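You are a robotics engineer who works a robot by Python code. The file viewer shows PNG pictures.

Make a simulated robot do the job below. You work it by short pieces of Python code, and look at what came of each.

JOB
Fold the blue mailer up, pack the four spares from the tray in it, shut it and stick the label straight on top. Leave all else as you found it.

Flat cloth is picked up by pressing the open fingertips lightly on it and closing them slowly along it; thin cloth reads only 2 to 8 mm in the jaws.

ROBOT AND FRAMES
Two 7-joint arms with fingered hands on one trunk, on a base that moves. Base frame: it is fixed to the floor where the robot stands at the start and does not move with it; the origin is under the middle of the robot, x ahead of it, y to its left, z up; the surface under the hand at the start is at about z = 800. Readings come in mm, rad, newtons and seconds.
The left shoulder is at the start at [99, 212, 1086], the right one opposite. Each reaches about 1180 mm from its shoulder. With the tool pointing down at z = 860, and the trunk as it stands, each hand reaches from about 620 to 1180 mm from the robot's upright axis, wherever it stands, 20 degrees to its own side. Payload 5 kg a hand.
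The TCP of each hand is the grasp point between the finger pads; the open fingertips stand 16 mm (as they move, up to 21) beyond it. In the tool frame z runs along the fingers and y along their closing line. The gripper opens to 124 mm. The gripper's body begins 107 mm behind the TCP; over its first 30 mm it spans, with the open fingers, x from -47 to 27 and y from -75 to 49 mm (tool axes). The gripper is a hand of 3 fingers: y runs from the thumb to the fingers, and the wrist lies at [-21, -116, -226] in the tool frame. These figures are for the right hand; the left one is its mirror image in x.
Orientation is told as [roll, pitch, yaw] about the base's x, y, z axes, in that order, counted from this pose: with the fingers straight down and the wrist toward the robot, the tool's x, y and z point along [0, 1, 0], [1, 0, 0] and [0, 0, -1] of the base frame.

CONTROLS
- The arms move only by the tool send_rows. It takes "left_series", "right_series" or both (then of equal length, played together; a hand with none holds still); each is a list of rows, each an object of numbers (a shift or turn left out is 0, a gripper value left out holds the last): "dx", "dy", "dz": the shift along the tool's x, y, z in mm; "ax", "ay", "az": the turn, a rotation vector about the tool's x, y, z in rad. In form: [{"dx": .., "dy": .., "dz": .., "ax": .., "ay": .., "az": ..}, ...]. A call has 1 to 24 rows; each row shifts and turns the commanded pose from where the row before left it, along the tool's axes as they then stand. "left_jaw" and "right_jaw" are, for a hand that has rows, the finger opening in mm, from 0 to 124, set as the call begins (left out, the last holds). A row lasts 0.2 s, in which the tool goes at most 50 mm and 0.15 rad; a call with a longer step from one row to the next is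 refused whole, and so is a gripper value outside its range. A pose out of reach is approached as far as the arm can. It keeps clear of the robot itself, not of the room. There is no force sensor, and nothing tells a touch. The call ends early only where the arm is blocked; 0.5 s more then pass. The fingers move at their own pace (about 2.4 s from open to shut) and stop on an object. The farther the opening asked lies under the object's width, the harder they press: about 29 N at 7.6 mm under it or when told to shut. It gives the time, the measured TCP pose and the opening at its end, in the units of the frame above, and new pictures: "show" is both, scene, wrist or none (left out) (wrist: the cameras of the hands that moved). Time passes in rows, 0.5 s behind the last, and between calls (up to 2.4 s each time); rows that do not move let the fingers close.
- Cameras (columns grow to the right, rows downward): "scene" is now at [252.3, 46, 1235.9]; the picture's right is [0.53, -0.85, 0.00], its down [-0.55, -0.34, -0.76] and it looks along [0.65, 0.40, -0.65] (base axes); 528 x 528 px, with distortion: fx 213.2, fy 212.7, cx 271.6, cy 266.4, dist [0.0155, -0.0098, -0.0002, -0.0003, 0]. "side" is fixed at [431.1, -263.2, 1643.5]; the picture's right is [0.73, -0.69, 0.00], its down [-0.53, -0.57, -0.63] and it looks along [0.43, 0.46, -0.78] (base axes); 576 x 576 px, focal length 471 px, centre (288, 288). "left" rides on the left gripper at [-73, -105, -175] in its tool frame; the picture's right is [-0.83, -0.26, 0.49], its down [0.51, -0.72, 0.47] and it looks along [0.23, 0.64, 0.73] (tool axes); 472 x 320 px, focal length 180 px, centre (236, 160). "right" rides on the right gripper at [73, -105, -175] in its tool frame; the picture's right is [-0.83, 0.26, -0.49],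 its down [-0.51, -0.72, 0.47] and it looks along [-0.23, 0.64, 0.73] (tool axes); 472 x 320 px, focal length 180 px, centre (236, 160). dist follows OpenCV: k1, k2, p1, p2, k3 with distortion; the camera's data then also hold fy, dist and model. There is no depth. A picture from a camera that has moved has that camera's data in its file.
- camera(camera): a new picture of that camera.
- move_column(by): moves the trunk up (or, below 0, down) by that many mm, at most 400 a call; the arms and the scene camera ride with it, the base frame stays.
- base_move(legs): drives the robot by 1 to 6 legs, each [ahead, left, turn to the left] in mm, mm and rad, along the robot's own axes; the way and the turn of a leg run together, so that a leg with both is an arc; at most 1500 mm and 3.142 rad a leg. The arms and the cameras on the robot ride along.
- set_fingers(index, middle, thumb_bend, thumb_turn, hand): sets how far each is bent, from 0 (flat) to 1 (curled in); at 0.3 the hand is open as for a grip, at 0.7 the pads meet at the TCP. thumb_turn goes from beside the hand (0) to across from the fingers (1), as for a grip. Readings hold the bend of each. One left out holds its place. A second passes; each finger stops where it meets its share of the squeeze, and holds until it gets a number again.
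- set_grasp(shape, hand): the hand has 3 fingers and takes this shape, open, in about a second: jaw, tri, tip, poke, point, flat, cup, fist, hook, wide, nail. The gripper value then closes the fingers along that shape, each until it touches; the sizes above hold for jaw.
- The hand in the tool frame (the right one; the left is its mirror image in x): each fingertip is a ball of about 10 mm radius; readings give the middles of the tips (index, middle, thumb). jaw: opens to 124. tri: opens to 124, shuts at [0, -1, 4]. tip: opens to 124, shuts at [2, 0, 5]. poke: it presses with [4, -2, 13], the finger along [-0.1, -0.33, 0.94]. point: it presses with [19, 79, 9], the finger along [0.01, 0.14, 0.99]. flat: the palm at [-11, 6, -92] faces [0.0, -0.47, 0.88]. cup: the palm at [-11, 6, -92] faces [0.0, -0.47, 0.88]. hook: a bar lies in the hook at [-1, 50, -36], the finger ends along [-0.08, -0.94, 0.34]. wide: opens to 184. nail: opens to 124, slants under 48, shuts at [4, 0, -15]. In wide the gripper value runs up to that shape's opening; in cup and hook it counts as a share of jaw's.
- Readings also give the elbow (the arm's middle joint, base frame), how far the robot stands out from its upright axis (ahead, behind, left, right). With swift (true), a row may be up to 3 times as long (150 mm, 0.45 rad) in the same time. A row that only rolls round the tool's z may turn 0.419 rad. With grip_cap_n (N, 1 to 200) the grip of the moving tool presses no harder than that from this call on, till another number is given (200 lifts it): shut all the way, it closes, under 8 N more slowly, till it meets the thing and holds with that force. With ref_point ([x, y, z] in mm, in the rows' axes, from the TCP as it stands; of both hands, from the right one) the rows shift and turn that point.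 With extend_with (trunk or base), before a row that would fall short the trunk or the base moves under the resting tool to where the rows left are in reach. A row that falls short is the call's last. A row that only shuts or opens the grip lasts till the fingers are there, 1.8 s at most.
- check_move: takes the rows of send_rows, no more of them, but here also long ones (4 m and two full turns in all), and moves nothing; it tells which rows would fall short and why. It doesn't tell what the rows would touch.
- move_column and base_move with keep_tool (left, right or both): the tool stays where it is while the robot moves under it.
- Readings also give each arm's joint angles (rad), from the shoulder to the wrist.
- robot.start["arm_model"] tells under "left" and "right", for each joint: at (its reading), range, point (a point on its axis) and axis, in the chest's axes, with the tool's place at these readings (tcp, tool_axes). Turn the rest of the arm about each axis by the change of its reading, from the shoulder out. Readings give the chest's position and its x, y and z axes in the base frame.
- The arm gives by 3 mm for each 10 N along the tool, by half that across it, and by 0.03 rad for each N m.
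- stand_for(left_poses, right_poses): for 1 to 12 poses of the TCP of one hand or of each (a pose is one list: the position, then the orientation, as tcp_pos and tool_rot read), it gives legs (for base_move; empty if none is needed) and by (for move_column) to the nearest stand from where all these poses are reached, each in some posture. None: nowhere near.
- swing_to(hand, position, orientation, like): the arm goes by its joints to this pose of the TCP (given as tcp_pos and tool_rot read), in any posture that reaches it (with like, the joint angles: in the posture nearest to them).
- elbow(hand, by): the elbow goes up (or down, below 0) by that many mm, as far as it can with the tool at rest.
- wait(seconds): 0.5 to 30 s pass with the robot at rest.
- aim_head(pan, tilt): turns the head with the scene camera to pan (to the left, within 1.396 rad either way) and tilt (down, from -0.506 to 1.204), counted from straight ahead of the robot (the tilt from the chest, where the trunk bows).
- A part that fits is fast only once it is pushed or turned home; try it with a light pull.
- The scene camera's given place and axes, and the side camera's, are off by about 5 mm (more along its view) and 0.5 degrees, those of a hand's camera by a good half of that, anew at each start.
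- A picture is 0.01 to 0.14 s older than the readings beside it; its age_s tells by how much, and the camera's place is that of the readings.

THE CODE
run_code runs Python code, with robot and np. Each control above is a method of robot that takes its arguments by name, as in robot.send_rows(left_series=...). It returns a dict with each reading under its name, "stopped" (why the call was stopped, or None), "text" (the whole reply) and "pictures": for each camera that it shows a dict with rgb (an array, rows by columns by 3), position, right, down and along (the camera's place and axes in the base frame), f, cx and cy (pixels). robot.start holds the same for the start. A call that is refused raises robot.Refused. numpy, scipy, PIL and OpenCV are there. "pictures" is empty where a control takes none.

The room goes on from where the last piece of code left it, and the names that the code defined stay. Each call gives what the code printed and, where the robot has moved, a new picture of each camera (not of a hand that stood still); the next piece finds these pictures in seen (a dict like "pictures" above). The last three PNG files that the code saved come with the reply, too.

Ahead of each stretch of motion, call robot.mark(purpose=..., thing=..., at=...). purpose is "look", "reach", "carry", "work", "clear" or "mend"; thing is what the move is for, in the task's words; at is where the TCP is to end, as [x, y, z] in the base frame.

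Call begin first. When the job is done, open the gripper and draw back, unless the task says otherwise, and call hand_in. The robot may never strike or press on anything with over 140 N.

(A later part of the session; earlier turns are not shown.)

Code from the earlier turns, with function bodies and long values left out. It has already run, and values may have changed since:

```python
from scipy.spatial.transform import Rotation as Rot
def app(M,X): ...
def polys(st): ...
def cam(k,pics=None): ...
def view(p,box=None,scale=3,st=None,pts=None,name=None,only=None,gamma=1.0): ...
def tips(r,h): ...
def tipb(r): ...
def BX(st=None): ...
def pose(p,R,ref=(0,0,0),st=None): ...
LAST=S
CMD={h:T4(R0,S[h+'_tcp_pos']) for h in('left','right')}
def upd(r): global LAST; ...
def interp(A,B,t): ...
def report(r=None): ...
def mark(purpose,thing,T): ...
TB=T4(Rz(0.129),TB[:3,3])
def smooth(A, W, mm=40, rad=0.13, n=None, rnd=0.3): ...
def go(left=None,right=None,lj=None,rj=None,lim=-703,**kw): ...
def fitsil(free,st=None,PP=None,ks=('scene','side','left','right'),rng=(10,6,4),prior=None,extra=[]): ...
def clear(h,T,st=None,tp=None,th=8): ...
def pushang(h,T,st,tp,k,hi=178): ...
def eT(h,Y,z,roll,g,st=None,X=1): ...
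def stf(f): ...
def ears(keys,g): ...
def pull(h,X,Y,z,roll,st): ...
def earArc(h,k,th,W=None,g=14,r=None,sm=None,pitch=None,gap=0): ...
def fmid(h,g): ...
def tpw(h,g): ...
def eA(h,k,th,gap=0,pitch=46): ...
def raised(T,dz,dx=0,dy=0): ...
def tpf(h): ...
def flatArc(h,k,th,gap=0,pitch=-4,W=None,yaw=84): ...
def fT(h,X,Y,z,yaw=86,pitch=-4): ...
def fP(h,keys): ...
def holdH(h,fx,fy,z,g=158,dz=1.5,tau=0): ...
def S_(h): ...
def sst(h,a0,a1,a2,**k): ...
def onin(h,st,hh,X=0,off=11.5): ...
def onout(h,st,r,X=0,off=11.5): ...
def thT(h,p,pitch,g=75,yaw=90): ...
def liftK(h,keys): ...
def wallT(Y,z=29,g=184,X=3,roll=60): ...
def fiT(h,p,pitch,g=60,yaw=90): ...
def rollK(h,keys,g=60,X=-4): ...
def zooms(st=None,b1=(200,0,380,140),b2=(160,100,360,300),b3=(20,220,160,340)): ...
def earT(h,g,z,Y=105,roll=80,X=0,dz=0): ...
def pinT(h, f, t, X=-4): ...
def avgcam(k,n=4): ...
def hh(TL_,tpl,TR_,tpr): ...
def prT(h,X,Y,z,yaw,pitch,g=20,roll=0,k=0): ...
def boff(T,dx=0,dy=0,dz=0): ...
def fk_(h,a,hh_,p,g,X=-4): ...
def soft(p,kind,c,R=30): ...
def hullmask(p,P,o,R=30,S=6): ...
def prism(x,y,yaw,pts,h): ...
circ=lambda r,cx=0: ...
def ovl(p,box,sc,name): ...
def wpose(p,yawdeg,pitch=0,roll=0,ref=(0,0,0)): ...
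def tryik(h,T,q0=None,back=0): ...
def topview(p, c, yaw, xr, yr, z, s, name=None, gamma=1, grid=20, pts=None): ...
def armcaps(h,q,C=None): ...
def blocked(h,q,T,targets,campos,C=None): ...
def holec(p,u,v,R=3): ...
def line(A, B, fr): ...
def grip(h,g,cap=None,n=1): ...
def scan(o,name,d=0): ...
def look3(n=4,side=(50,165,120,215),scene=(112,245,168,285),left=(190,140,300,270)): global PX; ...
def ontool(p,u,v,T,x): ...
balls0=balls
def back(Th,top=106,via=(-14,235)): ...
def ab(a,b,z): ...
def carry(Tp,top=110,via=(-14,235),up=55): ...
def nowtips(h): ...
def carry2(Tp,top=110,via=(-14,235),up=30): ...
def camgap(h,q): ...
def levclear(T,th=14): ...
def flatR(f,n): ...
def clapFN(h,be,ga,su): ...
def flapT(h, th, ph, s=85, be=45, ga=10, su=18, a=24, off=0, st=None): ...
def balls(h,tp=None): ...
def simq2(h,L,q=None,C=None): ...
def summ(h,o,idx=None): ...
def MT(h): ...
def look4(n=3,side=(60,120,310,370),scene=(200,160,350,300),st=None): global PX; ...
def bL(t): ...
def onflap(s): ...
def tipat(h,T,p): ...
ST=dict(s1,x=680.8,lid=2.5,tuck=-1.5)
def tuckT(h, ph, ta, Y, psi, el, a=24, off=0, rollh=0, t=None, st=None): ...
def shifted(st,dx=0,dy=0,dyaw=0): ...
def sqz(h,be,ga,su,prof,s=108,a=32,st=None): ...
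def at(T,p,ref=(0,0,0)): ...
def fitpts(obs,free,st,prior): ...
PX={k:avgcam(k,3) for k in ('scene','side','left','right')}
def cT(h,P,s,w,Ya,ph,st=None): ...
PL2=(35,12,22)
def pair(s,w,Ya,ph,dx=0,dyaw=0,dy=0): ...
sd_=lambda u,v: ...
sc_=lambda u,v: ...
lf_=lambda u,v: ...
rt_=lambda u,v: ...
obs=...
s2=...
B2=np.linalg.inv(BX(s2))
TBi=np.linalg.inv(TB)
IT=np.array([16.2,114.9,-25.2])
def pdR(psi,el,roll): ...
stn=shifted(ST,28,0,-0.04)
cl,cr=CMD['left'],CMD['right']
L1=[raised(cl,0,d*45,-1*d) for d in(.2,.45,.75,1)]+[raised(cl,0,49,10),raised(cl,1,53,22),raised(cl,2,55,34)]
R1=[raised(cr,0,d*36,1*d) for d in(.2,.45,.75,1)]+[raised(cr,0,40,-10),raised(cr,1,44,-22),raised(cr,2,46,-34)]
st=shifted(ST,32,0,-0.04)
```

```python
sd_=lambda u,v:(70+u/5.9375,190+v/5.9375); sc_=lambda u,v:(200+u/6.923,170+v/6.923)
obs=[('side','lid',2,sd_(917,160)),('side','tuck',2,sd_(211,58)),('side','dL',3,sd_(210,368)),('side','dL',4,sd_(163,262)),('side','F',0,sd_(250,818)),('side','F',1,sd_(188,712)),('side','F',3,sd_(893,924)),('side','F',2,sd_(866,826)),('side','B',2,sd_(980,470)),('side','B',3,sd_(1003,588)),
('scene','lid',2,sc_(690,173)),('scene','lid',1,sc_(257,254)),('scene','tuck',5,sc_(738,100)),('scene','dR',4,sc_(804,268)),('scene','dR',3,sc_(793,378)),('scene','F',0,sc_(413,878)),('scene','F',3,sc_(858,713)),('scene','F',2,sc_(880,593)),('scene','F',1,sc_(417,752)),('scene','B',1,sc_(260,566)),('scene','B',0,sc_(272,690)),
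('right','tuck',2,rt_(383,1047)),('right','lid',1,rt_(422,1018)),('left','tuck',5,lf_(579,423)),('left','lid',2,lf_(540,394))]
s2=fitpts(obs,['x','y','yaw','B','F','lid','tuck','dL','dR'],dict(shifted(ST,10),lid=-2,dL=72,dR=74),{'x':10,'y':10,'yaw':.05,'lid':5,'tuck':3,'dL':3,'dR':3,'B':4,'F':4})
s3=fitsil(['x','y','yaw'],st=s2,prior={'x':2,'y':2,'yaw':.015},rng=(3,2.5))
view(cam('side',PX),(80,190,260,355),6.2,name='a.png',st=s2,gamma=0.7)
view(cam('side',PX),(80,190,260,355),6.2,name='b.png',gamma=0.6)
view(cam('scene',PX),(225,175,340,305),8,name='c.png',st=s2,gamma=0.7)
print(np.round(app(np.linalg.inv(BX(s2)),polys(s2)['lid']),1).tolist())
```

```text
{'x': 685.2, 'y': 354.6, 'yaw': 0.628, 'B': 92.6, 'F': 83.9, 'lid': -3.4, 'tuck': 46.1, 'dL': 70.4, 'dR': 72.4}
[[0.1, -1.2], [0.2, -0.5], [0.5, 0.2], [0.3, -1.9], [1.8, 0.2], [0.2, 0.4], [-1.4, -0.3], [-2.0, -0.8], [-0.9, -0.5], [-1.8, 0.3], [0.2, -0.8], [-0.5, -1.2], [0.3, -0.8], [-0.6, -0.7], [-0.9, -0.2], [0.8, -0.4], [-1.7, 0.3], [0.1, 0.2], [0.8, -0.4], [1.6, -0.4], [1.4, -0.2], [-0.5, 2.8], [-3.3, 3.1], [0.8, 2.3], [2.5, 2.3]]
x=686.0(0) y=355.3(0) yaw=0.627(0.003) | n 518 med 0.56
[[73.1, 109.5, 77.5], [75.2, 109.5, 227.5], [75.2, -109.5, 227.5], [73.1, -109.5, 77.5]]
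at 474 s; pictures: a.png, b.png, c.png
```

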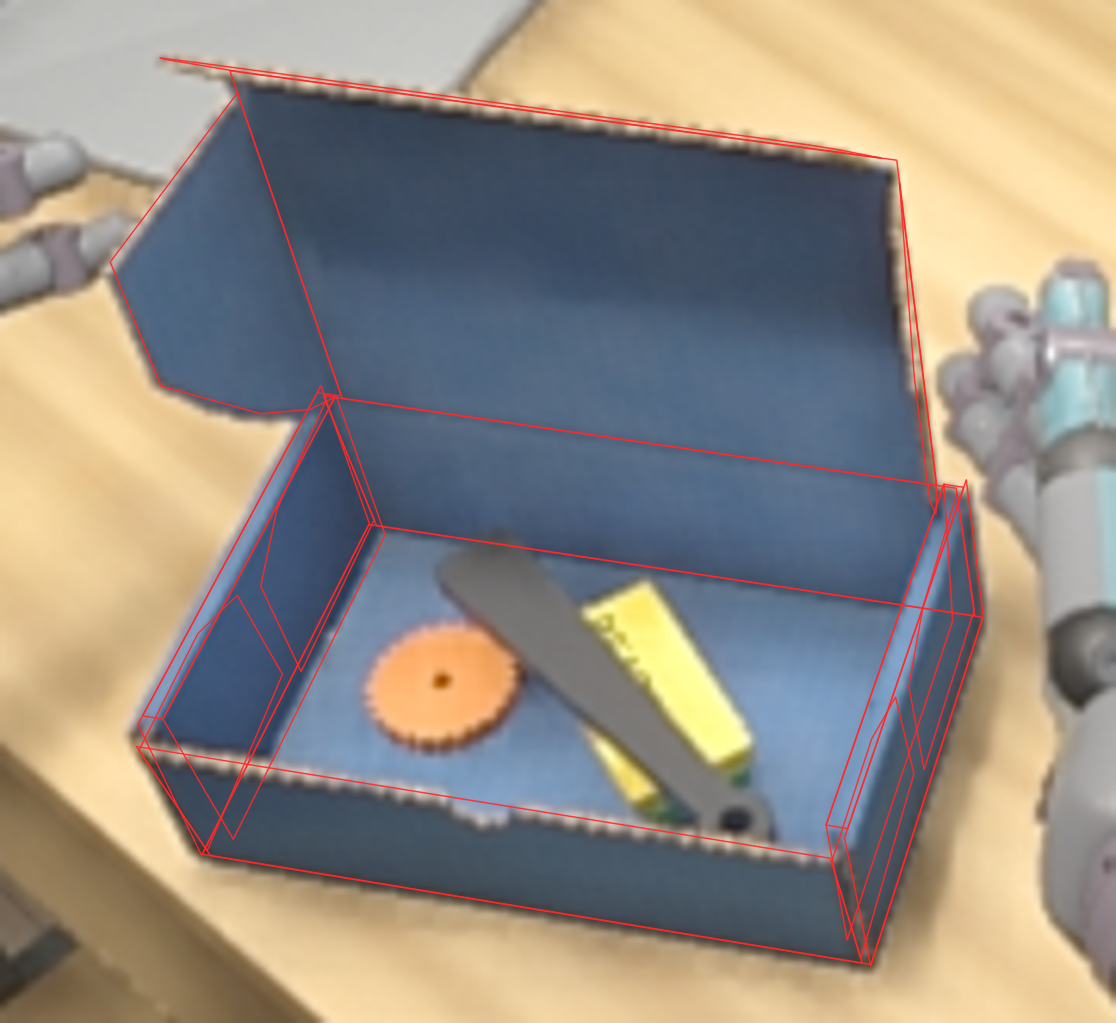

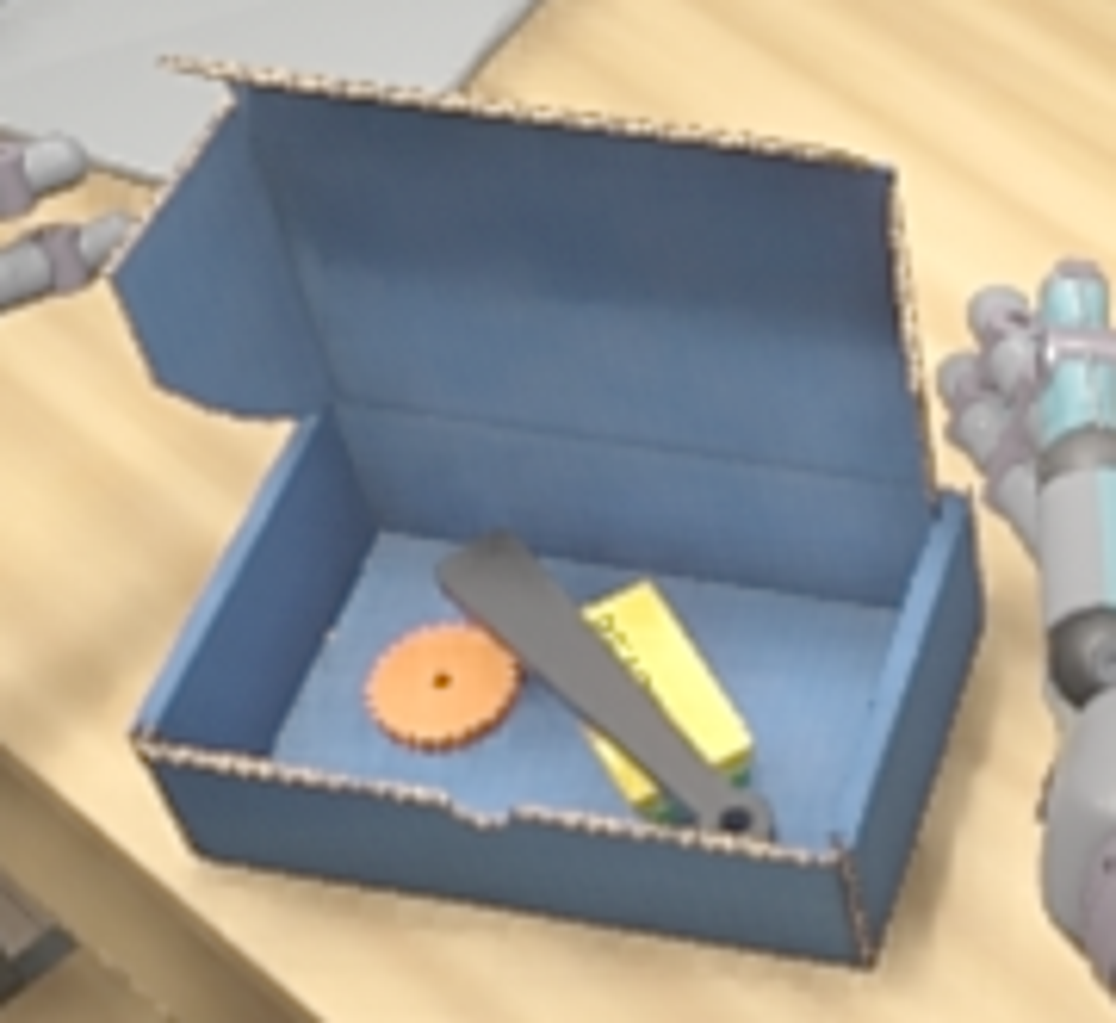

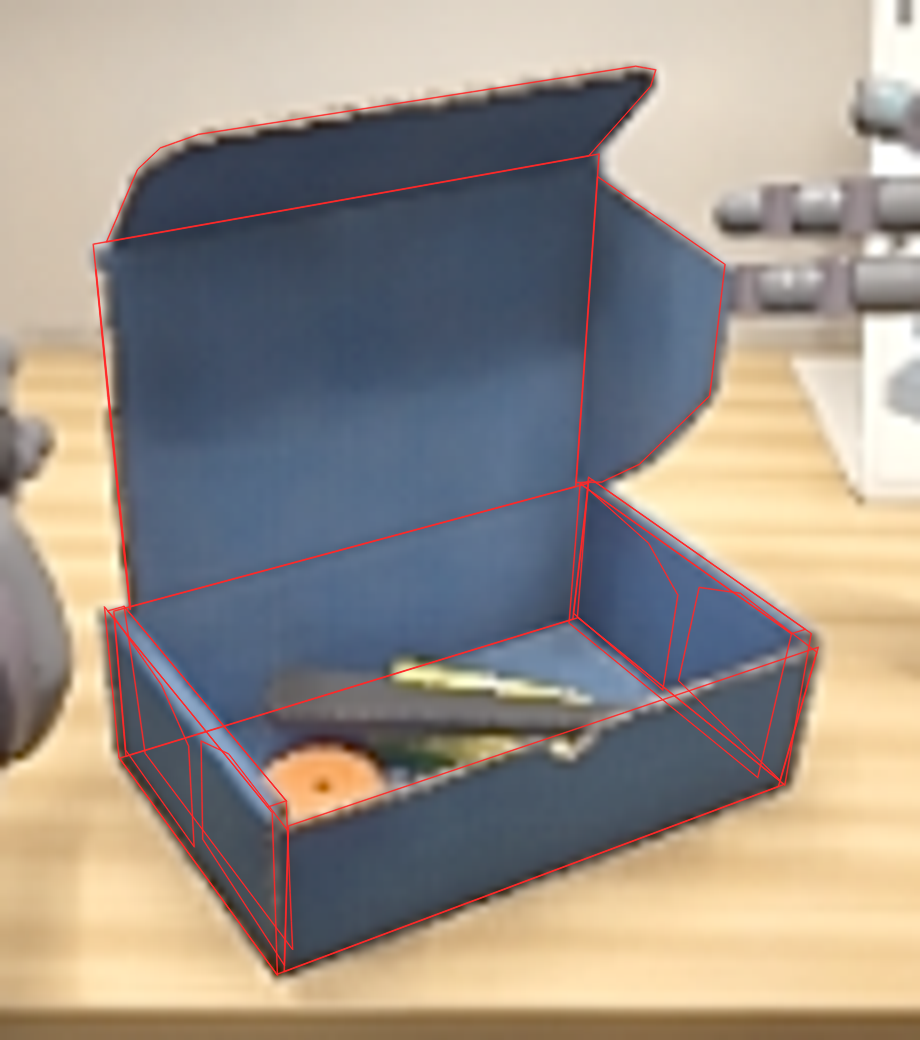

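```python
ST.update(x=685.6,y=355.0,yaw=0.628,lid=-0.5,tuck=46,dL=72,dR=73.5); Bi=np.linalg.inv(BX())
_balls_prev=balls
def balls(h,tp=None):
    if isinstance(tp,str) and tp=='L':
        m=1; out=[]
        def seg(n,P,R,k=4):
            for (a,b),(ra,rb) in zip(zip(P,P[1:]),zip(R,R[1:])):
                for t in np.linspace(0,1,k): out.append((n,(np.array(a,float)*(1-t)+np.array(b,float)*t),ra*(1-t)+rb*t))
        seg('idx',[(15,40,-98),(16,82,-59),(16,103,-39),tuple(IT)],[12,11,10,9.5],6)
        seg('mid',[(-15,39,-97),(-15.5,MIDK[0],MIDK[1]),(-16,MIDK[2],MIDK[3]),tuple(MIDT)],[12,11.5,10.5,9.5])
        seg('th',[(3,-34,-116),(5,-50,-62),(7,-28,-36),(9,-3,-50)],[21,17,13,10.5])
        return out+[b for b in balls0(h,tpw(h,40)) if b[0] in('palm','cuff','wrist','cam')]
    return _balls_prev(h,tp)
MIDT=np.array([-16,41,7.]); MIDK=(58,-38,52,-8)
def KE(ph,ta):
    p,A=np.radians([ph,ph+ta]); K=np.array([76.6-150*np.sin(p),77+150*np.cos(p)]); return K,K+68*np.array([-np.sin(A),np.cos(A)])
def edgeT(ph,ta,a,el,roll,Y=-83,off=0,psi=5,onK=False,st=None):
    K,E=KE(ph,ta); P=K if onK else E; e=np.radians(el); f=np.array([np.cos(e),np.sin(e)]); up=np.array([-f[1],f[0]])
    c=P+f*a+up*(11.5+off); return pose((c[0],Y,c[1]),pdR(psi,el,roll),IT,st=st)
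Tsh=pose((22,-98,312),pdR(5,-8,-17),IT)
c=CMD['right']; RD=smooth(c,[at(interp(c,Tsh,0.2),(22,-172,225),MT('right')),at(interp(c,Tsh,0.6),(5,-160,300),MT('right')),Tsh],mm=38,rad=0.135,rnd=0.45)
print(len(RD),summ('right',simq2('right',RD)))
for T in RD: print(np.round(app(Bi,app(T,MT('right')))),clear('right',T,tp='flat',th=25))
print('shape',clear('right',Tsh,tp='L',th=30))
prof=[(-0.5,46,66,-8,-17,7),(-0.5,46,66,-8,-17,0),(4,50,66,-8,-17,0),(8,54,65,-7,-17,0),(11.5,57,64,-4,-17,0),(11.5,57,64,-4,-8,0),(11.5,57,64,-4,1,0),(17,61,62,-1,1,0),(23,63,62,0,1,0),(28,62,64,0,1,0)]
for ph,ta,a,el,roll,off in prof:
    T=edgeT(ph,ta,a,el,roll,off=off); st=dict(ST,lid=ph,tuck=ta,dR=73.5 if roll<-10 else (88 if roll<0 else 102)); m=app(Bi,app(T,MIDT)); p=np.radians(ph); d=m[[0,2]]-(76.6,77.5)
    print(ph,ta,'idx',np.round(app(Bi,app(T,IT))),'mid',np.round(m),'s,w',np.round([-d[0]*np.sin(p)+d[1]*np.cos(p),-d[0]*np.cos(p)-d[1]*np.sin(p)]),clear('right',T,st=st,tp='L',th=12))
```

```text
17 e0.000 m0.46 elbY-588 elbZ156..223 cam110 [1.91, 0.99, -1.05, 1.86, 1.06, -0.63, 0.12]
[  33. -155.  188.] dR:mid+17
[  29. -163.  203.] dR:mid+24
[  26. -169.  217.] 
[  23. -173.  230.] 
[  21. -176.  242.] 
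[  19. -176.  254.] 
[  17. -175.  266.] 
[  15. -172.  277.] 
[  13. -169.  288.] 
[  13. -165.  298.] 
[  15. -160.  306.] 
[  17. -155.  314.] 
[  21. -150.  320.] 
[  26. -144.  325.] 
[  30. -137.  328.] 
[  35. -130.  330.] 
[  39. -123.  329.] 
shape tuck:idx+28
-0.5 46 idx [ 97. -83. 284.] mid [  64. -139.  226.] s,w [149.  14.] tuck:idx+6,mid+12
-0.5 46 idx [ 96. -83. 277.] mid [  63. -139.  219.] s,w [142.  15.] tuck:idx-1,mid+10
4 50 idx [ 78. -83. 269.] mid [  45. -139.  211.] s,w [136.  22.] tuck:idx-1,mid+9 dR:mid+11
8 54 idx [ 62. -83. 261.] mid [  29. -139.  203.] s,w [131.  29.] tuck:idx-1,mid+9 dR:mid+8
11.5 57 idx [ 48. -83. 256.] mid [  19. -138.  196.] s,w [127.  33.] tuck:idx+0,mid+10 dR:mid+6
11.5 57 idx [ 48. -83. 256.] mid [  18. -128.  188.] s,w [120.  36.] tuck:idx+0,mid+8 dR:mid+4
11.5 57 idx [ 48. -83. 256.] mid [  16. -117.  183.] s,w [115.  38.] tuck:idx-1,mid+7 dR:mid+3
17 61 idx [ 28. -83. 245.] mid [   0. -116.  170.] s,w [111.  46.] tuck:idx-1,mid+9 dR:mid+4
23 63 idx [ 12. -83. 231.] mid [ -15. -116.  156.] s,w [108.  53.] lid:idx+6 tuck:idx-1,mid+11 dR:mid+5
28 62 idx [  2. -83. 221.] mid [ -25. -116.  145.] s,w [107.  57.] lid:idx+1 tuck:idx-2,mid+11 dR:mid+6
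at 474 s; pictures: none, as the robot has not moved
```

```python
mark('reach','lid and dust flaps of the blue mailer',Tsh)
go(None,RD)
upd(robot.set_fingers(index=0.0,middle=0.5,thumb_bend=1.0,thumb_turn=1.0,hand='right'))
report()
look4(st=ST,side=(70,170,290,370),scene=(200,150,370,305))
```

```text
right elbow y min/end -588 -580
right elbow now [-345. -581.  222.]
left tcp [-59.9 106.3 242.9] err [ 1.9 -1.7  1. ] [0.005 0.002 0.001] gap 0.0 q [1.17, 0.33, -0.46, 2.33, 0.05, -1.31, 2.45]
    tips(box) [[46.2, 159.6, 205.4], [45.8, 149.1, 173.1], [7.0, 183.8, 254.8]] tool [[-15.9, 119.7, -30.2], [15.5, 130.7, -23.6], [-50.7, 68.8, -57.6]] [0.0, 0.0, 0.7, 0.0]
right tcp [ -50.9 -148.9  233.2] err [-1.7 -0.1  1.5] [ 0.003 -0.005 -0.002] gap 66.8 q [1.92, 1.0, -1.07, 1.86, 1.06, -0.62, 0.13]
    tips(box) [[19.4, -97.6, 319.6], [25.5, -142.0, 280.7], [-54.2, -73.2, 292.5]] tool [[15.5, 117.9, -29.9], [-16.3, 88.1, 10.4], [55.3, 52.2, -59.0]] [0.0, 0.2, 0.98, 0.13]
at 479 s; pictures: scene, right, side, a.png, b.png, c.png
```

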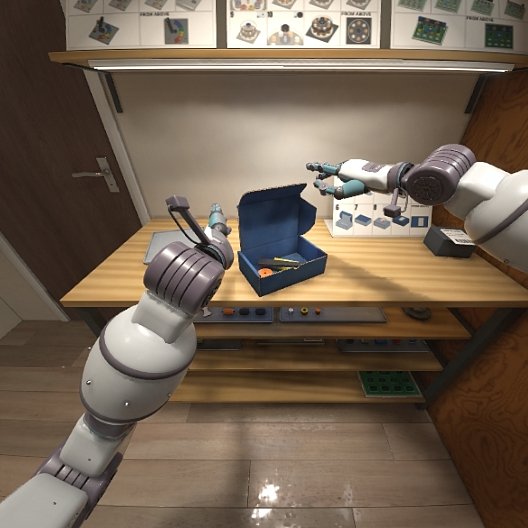

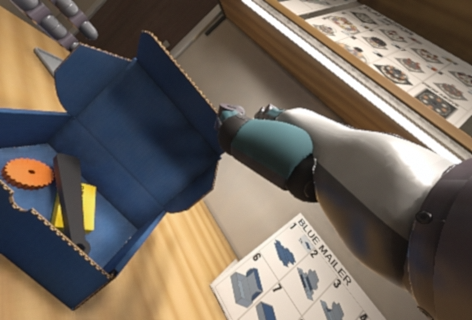

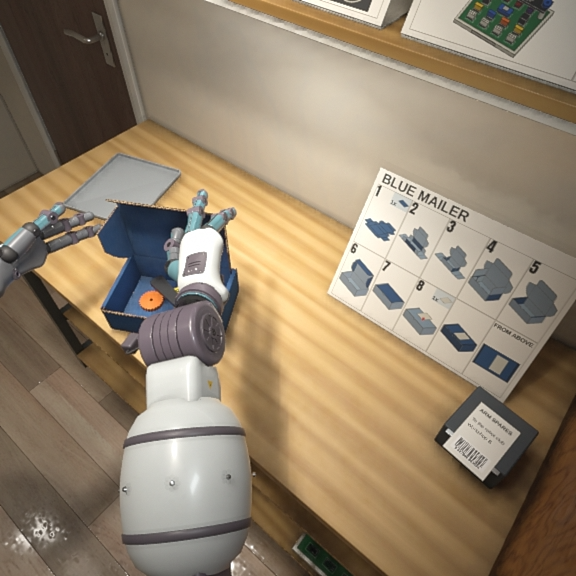

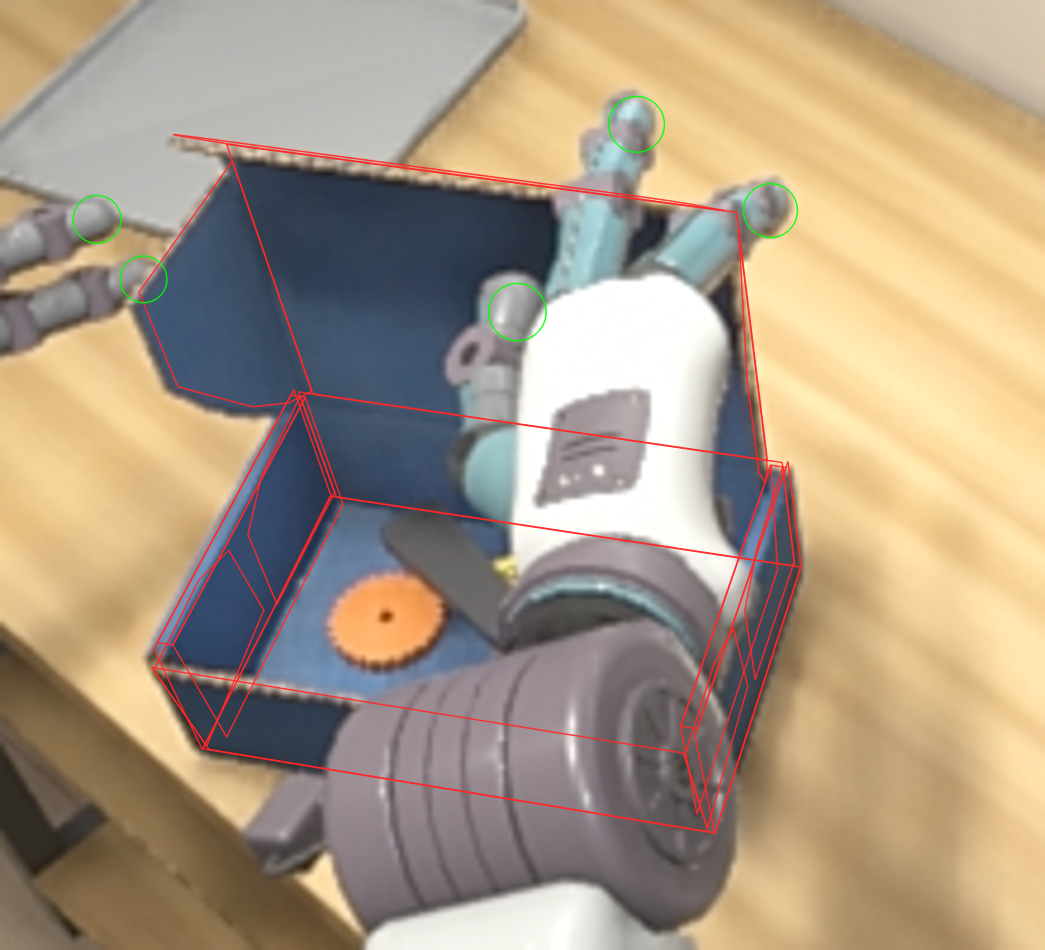

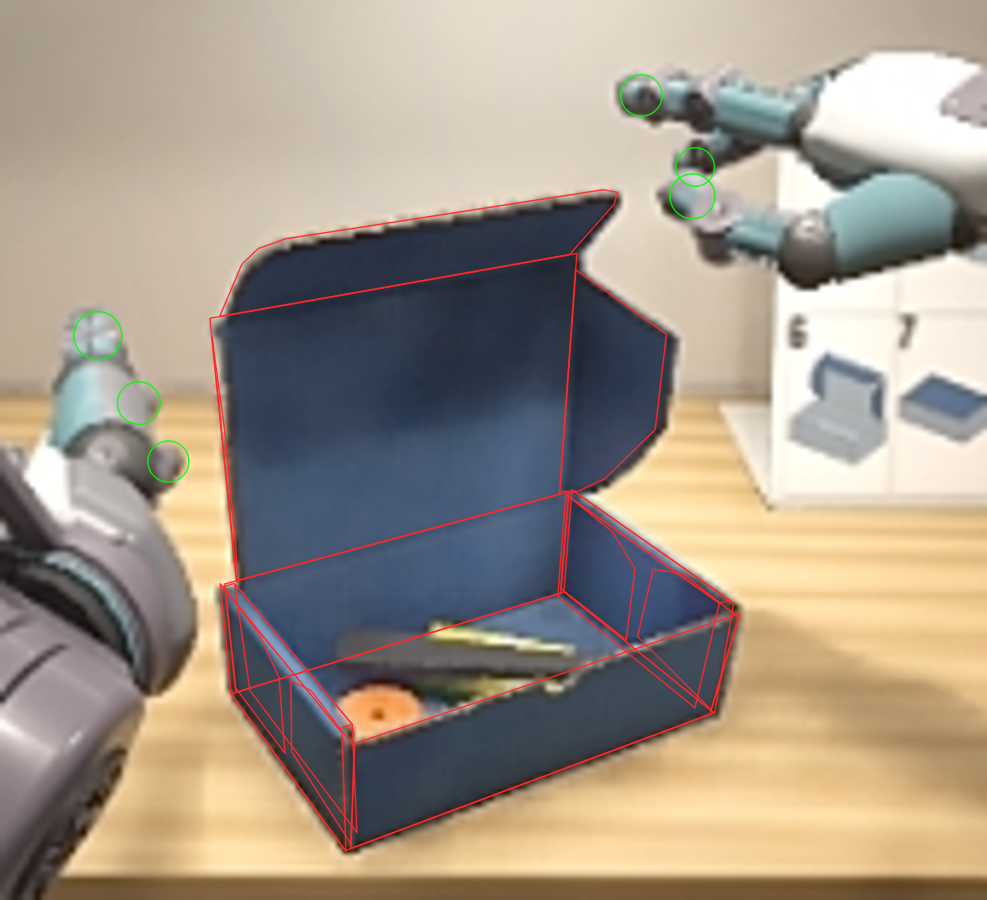

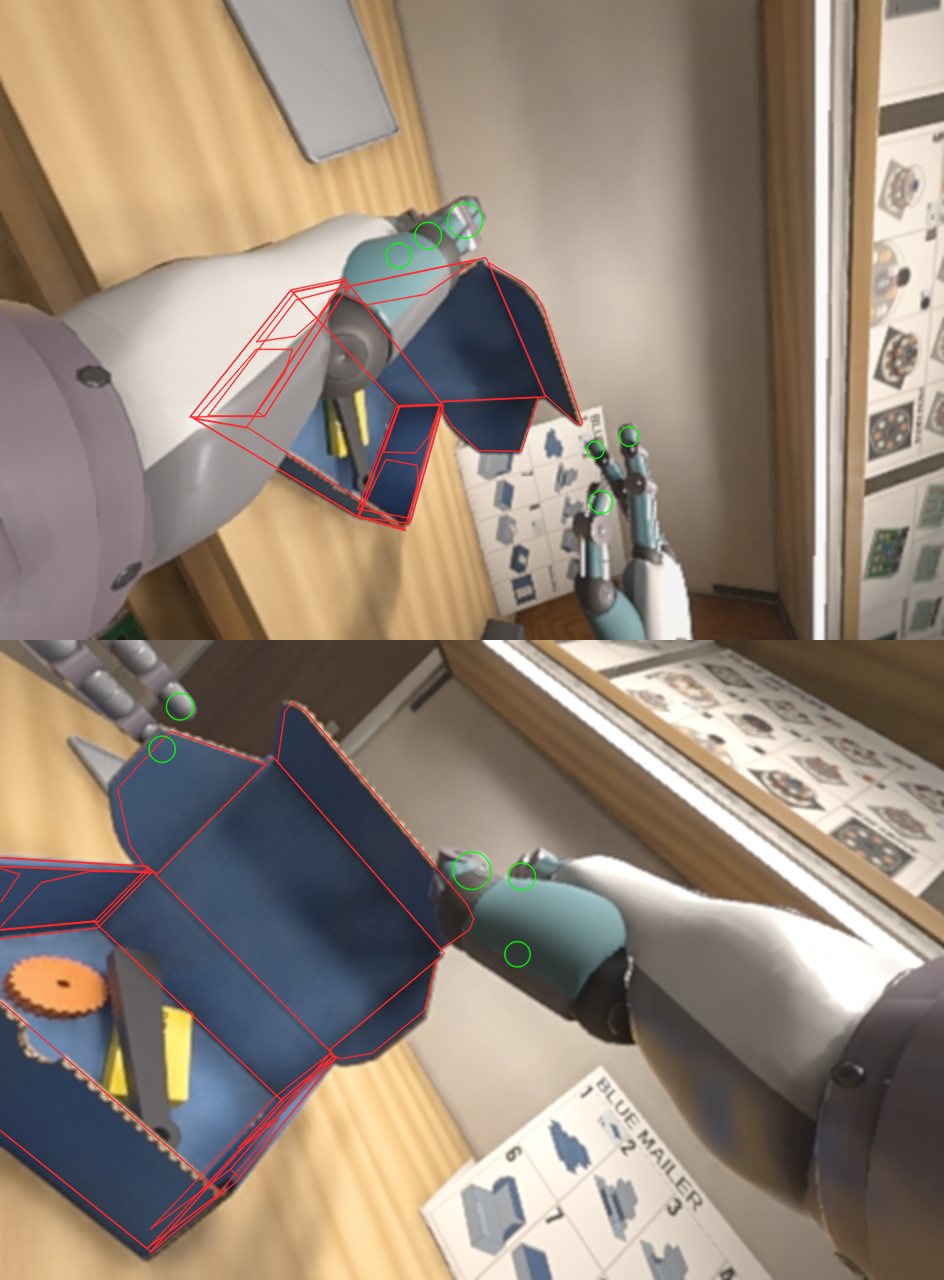

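```python
print(np.round(nowtips('right'),1))
r=robot.camera(camera='scene'); print(r['text'][:900])
```

```text
[[ 15.8 118.2 -30.3]
 [-16.9  88.4   9.4]
 [ 54.8  52.  -58. ]]
taken
at 479 s; pictures: scene, side
```

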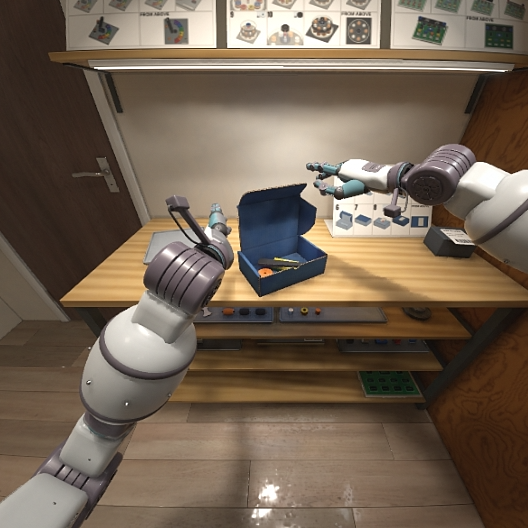

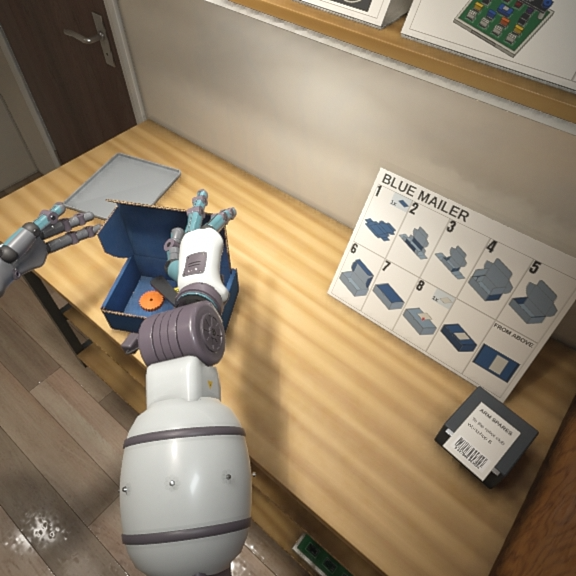

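```python
upd(robot.wait(seconds=2.0)); print(LAST['right_fingertips'],LAST['right_bend'])
```

```text
[[16.1, 118.4, -30.0], [-17.4, 86.3, 10.1], [43.1, 46.1, -51.6]] [0.0, 0.21, 1.0, 0.29]
at 481 s; pictures: scene, side
```

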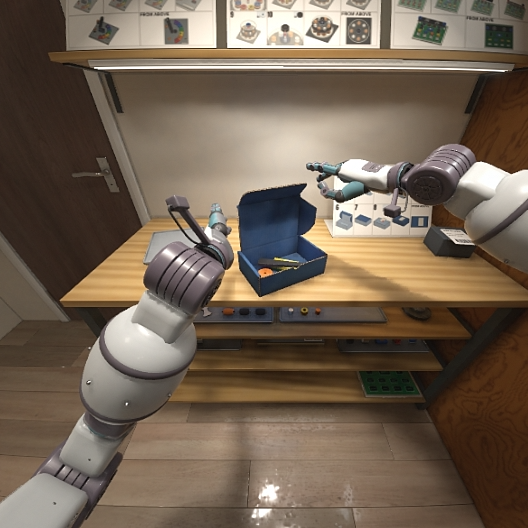

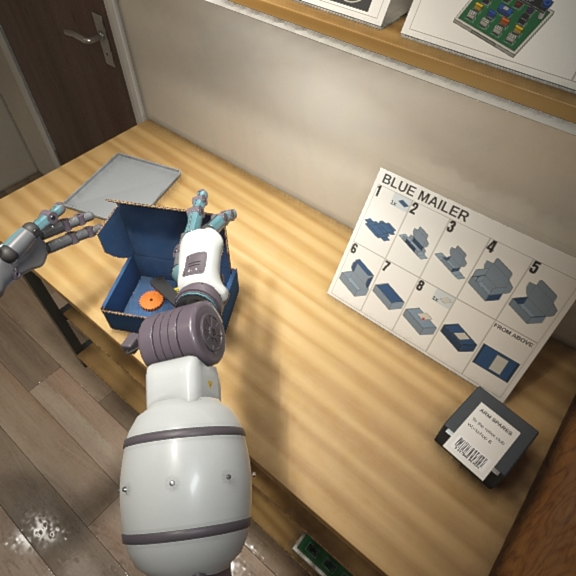

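```python
upd(robot.set_fingers(middle=0.5,hand='right')); print(LAST['text'][:1500]); print(LAST['right_fingertips'],LAST['right_bend'])
```

```text
t: 482.6
left_tcp_pos: [574.8, 405.8, 1042.9]
left_tool_rot: [-1.688, 0.419, 0.822]
left_finger_gap: 0.0
left_shape: flat
left_bend: [0.0, 0.0, 0.7, 0.0]
left_fingertips: [[-15.9, 119.7, -30.2], [15.5, 130.7, -23.6], [-50.7, 68.8, -57.6]]
left_joint angles: [1.169, 0.326, -0.457, 2.332, 0.051, -1.307, 2.454]
left_elbow: [140.4, 677.9, 702.3]
right_tcp_pos: [731.9, 204.6, 1033.3]
right_tool_rot: [-0.358, -0.613, 0.966]
right_finger_gap: 65.6
right_shape: fingers
right_bend: [0.0, 0.33, 1.0, 0.29]
right_fingertips: [[16.1, 118.4, -30.0], [-16.5, 64.3, 13.3], [43.1, 46.1, -51.6]]
right_joint angles: [1.925, 1.002, -1.07, 1.855, 1.059, -0.618, 0.133]
right_elbow: [276.6, -260.1, 1020.5]
trunk travel left (down, up): [-272.0, 292.0]
robot x, y, heading: [-172.8, 285.7, 0.124]
stands out: [956.0, 298.0, 435.0, 690.0]
chest position: [-88.4, 295.8, 1093.6]
chest axes: [[0.799, 0.1002, -0.593], [-0.1245, 0.9922, 0.0], [0.5884, 0.0738, 0.8052]]
head pan, tilt: [0.0, 0.62]
[[16.1, 118.4, -30.0], [-16.5, 64.3, 13.3], [43.1, 46.1, -51.6]] [0.0, 0.33, 1.0, 0.29]
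at 483 s; pictures: scene, side
```

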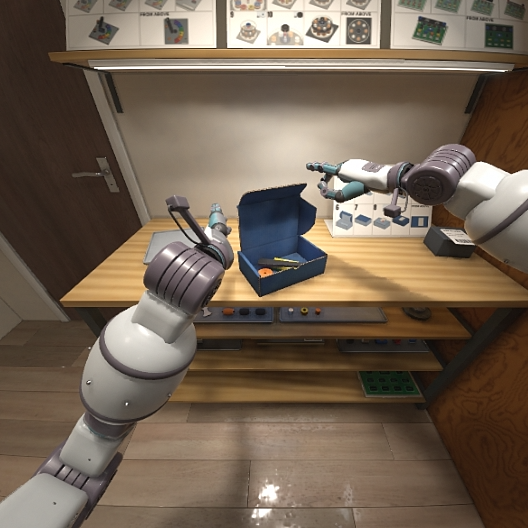

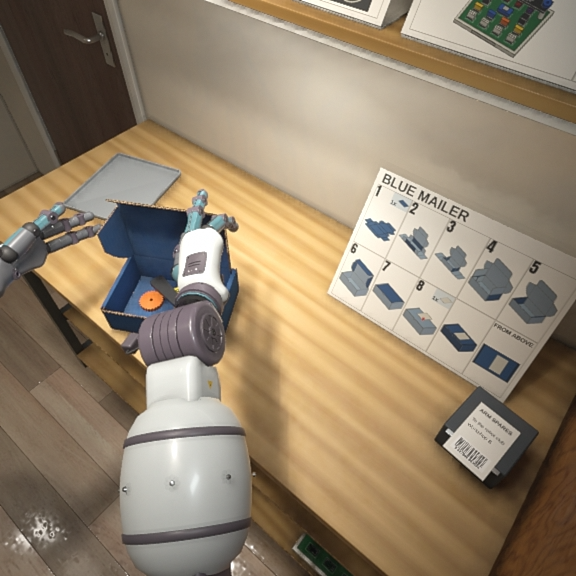

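```python
upd(robot.wait(seconds=1.5)); print(LAST['right_fingertips'],LAST['right_bend'])
upd(robot.set_fingers(thumb_turn=1.0,hand='right')); print(LAST['right_fingertips'],LAST['right_bend'])
upd(robot.wait(seconds=2.0)); print(LAST['right_fingertips'],LAST['right_bend'])
```

```text
[[16.1, 118.4, -30.0], [-17.0, 41.4, 4.6], [43.1, 46.1, -51.6]] [0.0, 0.5, 1.0, 0.29]
[[16.1, 118.4, -30.0], [-17.0, 41.4, 4.6], [42.5, 44.7, -50.7]] [0.0, 0.5, 1.0, 0.3]
[[16.1, 118.4, -30.0], [-17.0, 41.4, 4.6], [42.7, 46.1, -50.7]] [0.0, 0.5, 1.0, 0.3]
at 487 s; pictures: scene, side
```

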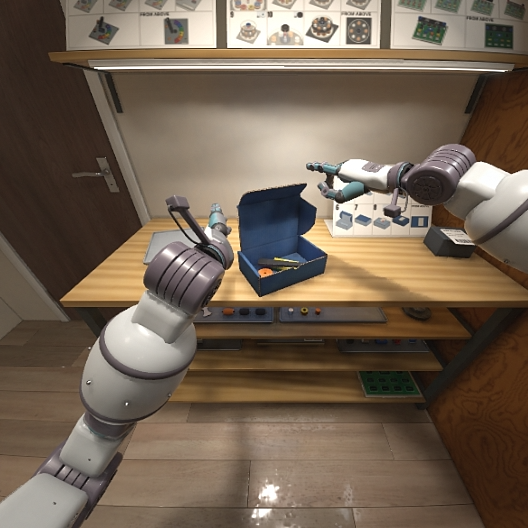

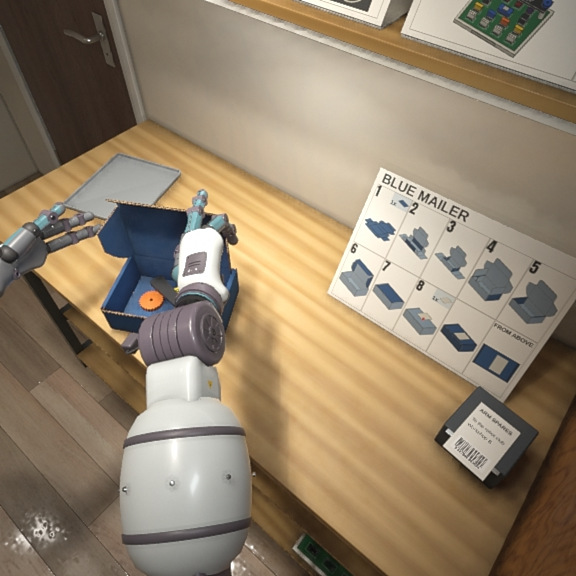

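```python
upd(robot.set_fingers(thumb_bend=0.92,thumb_turn=1.0,hand='right')); print(LAST['right_fingertips'],LAST['right_bend'])
upd(robot.wait(seconds=2.0)); print(LAST['right_fingertips'],LAST['right_bend'])
PX={k:avgcam(k,2) for k in ('scene','side','left','right')}
view(cam('left',PX),(260,190,360,320),7,name='a.png',gamma=0.7,pts=tipb(LAST))
```

```text
[[16.1, 118.4, -30.0], [-17.0, 41.4, 4.6], [56.2, 36.9, -41.8]] [0.0, 0.5, 0.96, 0.31]
[[16.1, 118.4, -30.0], [-17.0, 41.4, 4.6], [51.7, 36.3, -43.6]] [0.0, 0.5, 0.94, 0.32]
at 490 s; pictures: scene, right, side, a.png
```

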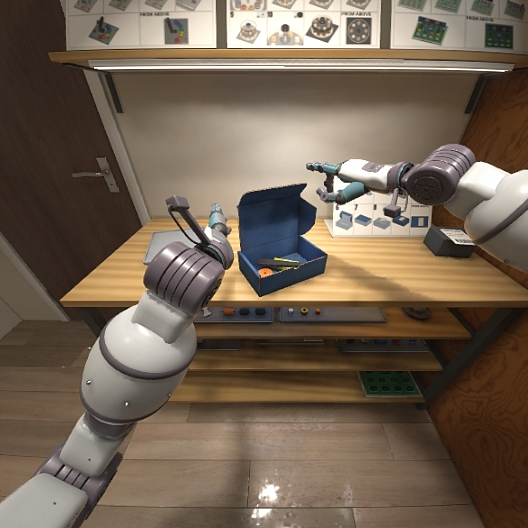

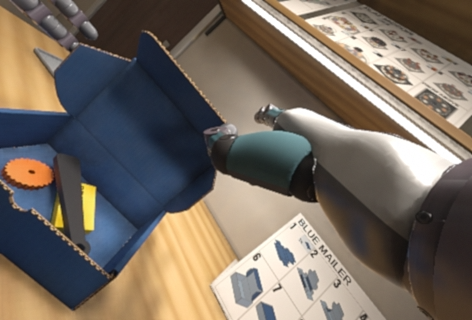

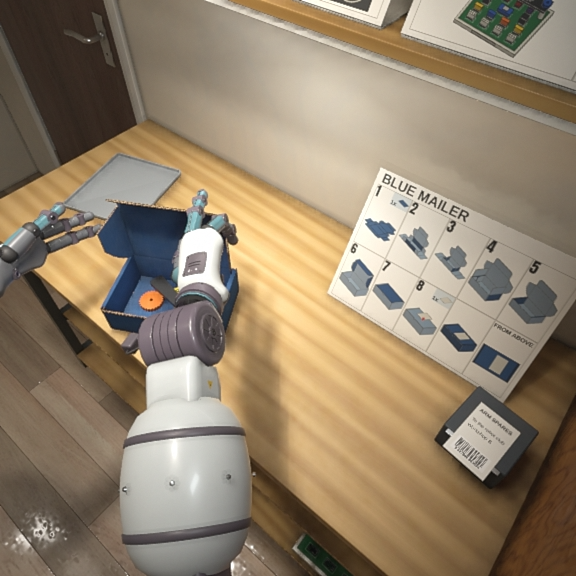

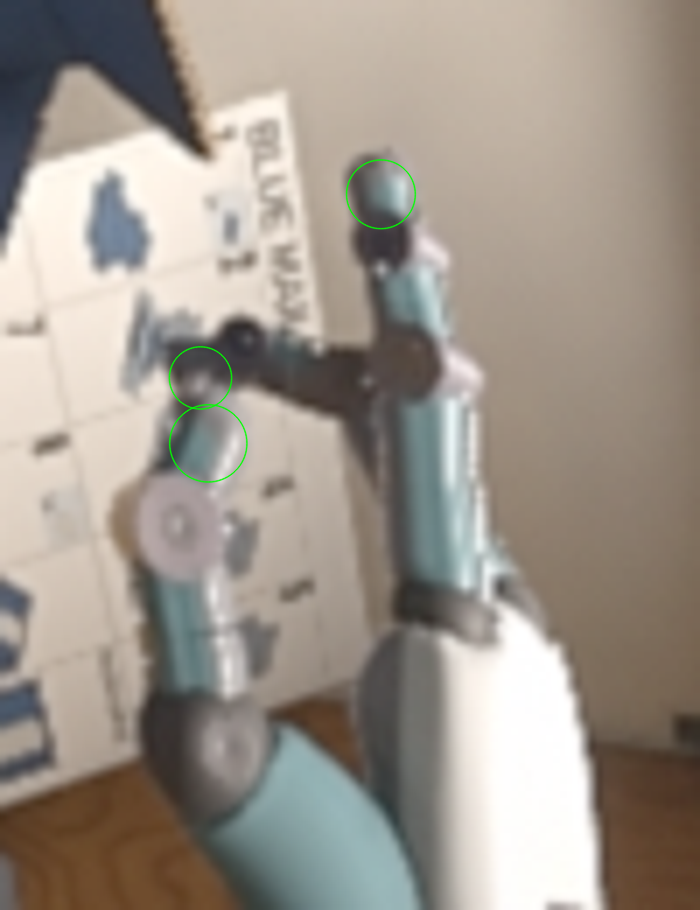

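```python
IT=np.array([16.1,118.4,-30.0]); MIDT=np.array([-17,41.4,4.6]); MIDK=(62,-40,52,-14); THT=np.array([51.7,36.3,-43.6])
_b2=balls
def balls(h,tp=None):
    if isinstance(tp,str) and tp=='L':
        out=[]
        def seg(n,P,R,k=4):
            for (a,b),(ra,rb) in zip(zip(P,P[1:]),zip(R,R[1:])):
                for t in np.linspace(0,1,k): out.append((n,(np.array(a,float)*(1-t)+np.array(b,float)*t),ra*(1-t)+rb*t))
        seg('idx',[(15,40,-103),(16,83,-64),(16,104,-44),tuple(IT)],[12,12,11,9.5],6)
        seg('mid',[(-15,39,-97),(-15.5,MIDK[0],MIDK[1]),(-16,MIDK[2],MIDK[3]),tuple(MIDT)],[12,12,11,9.5])
        seg('th',[(12,-34,-116),(48,-20,-80),(56,12,-53),tuple(THT)],[21,17,13,10.5])
        return out+[b for b in balls0(h,tpw(h,40)) if b[0] in('palm','cuff','wrist','cam')]
    return _b2(h,tp)
def showp(T,st):
    m=app(Bi,app(T,MIDT)); p=np.radians(st['lid']); d=m[[0,2]]-(76.6,77.5)
    print(st['lid'],st['tuck'],'idx',np.round(app(Bi,app(T,IT))),'mid',np.round(m),'s,w',np.round([-d[0]*np.sin(p)+d[1]*np.cos(p),-d[0]*np.cos(p)-d[1]*np.sin(p)]),clear('right',T,st=st,tp='L',th=12))
YI=-81
prof=[(-0.5,46,63,-8,-17,7),(-0.5,46,63,-8,-17,0),(4,50,63,-8,-17,0),(8,54,62,-7,-17,0),(11.5,57,61,-4,-17,0)]
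P1=[edgeT(ph,ta,a,el,roll,Y=YI,off=off) for ph,ta,a,el,roll,off in prof]
RA=smooth(CMD['right'],[raised(P1[0],10,-25),P1[0]],mm=30,rnd=0.45)
for T in RA: showp(T,ST)
for T,(ph,ta,*_) in zip(P1,prof): showp(T,dict(ST,lid=ph,tuck=ta))
LP=raised(cT('left',PL2,110,38,143,11.5),0,0,1.2)
print(clear('left',LP,tp='flat',th=20),'|',clear('left',LP,st=dict(ST,lid=12,tuck=58),tp='flat',th=20))
mark('work','lid of the blue mailer',P1[-1])
R_=RA+P1[1:]; L_=[CMD['left']]*(len(R_)-3)+line(CMD['left'],LP,[.33,.67,1])
go(L_,R_)
report()
look4(st=dict(ST,lid=11.5,tuck=57),side=(70,190,270,350),scene=(200,160,360,300))
```

```text
-0.5 46 idx [ 45. -89. 306.] mid [  11. -147.  245.] s,w [167.  67.] 
-0.5 46 idx [ 69. -82. 295.] mid [  35. -140.  234.] s,w [156.  43.] tuck:idx+11
-0.5 46 idx [ 94. -81. 284.] mid [  60. -139.  223.] s,w [146.  17.] tuck:idx+3,mid+9
-0.5 46 idx [ 94. -81. 284.] mid [  60. -139.  223.] s,w [146.  17.] tuck:idx+3,mid+9
-0.5 46 idx [ 93. -81. 277.] mid [  59. -139.  216.] s,w [139.  18.] tuck:idx-4,mid+7
4 50 idx [ 75. -81. 269.] mid [  41. -139.  208.] s,w [133.  26.] tuck:idx-4,mid+7 dR:mid+9
8 54 idx [ 59. -81. 261.] mid [  26. -139.  200.] s,w [128.  33.] tuck:idx-4,mid+7 dR:mid+6
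11.5 57 idx [ 45. -81. 256.] mid [  15. -139.  193.] s,w [125.  37.] tuck:idx-4,mid+8 dR:mid+4
dL:mid+1,idx+12 | dL:mid+8
right elbow y min/end -566 -565
right elbow now [-336. -563.  167.]
left tcp [-88.5  99.2 247.4] err [ 0.5 -1.8  0.6] [0.005 0.002 0.002] gap 0.0 q [1.17, 0.29, -0.5, 2.37, 0.0, -1.36, 2.46]
    tips(box) [[17.6, 152.5, 209.9], [17.2, 142.0, 177.6], [-21.6, 176.7, 259.3]] tool [[-15.9, 119.7, -30.2], [15.5, 130.7, -23.6], [-50.7, 68.8, -57.6]] [0.0, 0.0, 0.7, 0.0]
right tcp [ -20.3 -132.7  167.1] err [-0.7  0.2  2. ] [ 0.003 -0.005 -0.004] gap 75.7 q [1.77, 0.94, -1.03, 1.84, 0.82, -0.5, 0.25]
    tips(box) [[44.7, -79.8, 258.9], [14.7, -138.5, 194.8], [-28.1, -66.3, 204.9]] tool [[17.4, 119.3, -30.1], [-17.0, 41.4, 4.6], [53.0, 35.8, -42.4]] [0.0, 0.5, 0.94, 0.32]
at 493 s; pictures: scene, right, left, side, a.png, b.png, c.png
```

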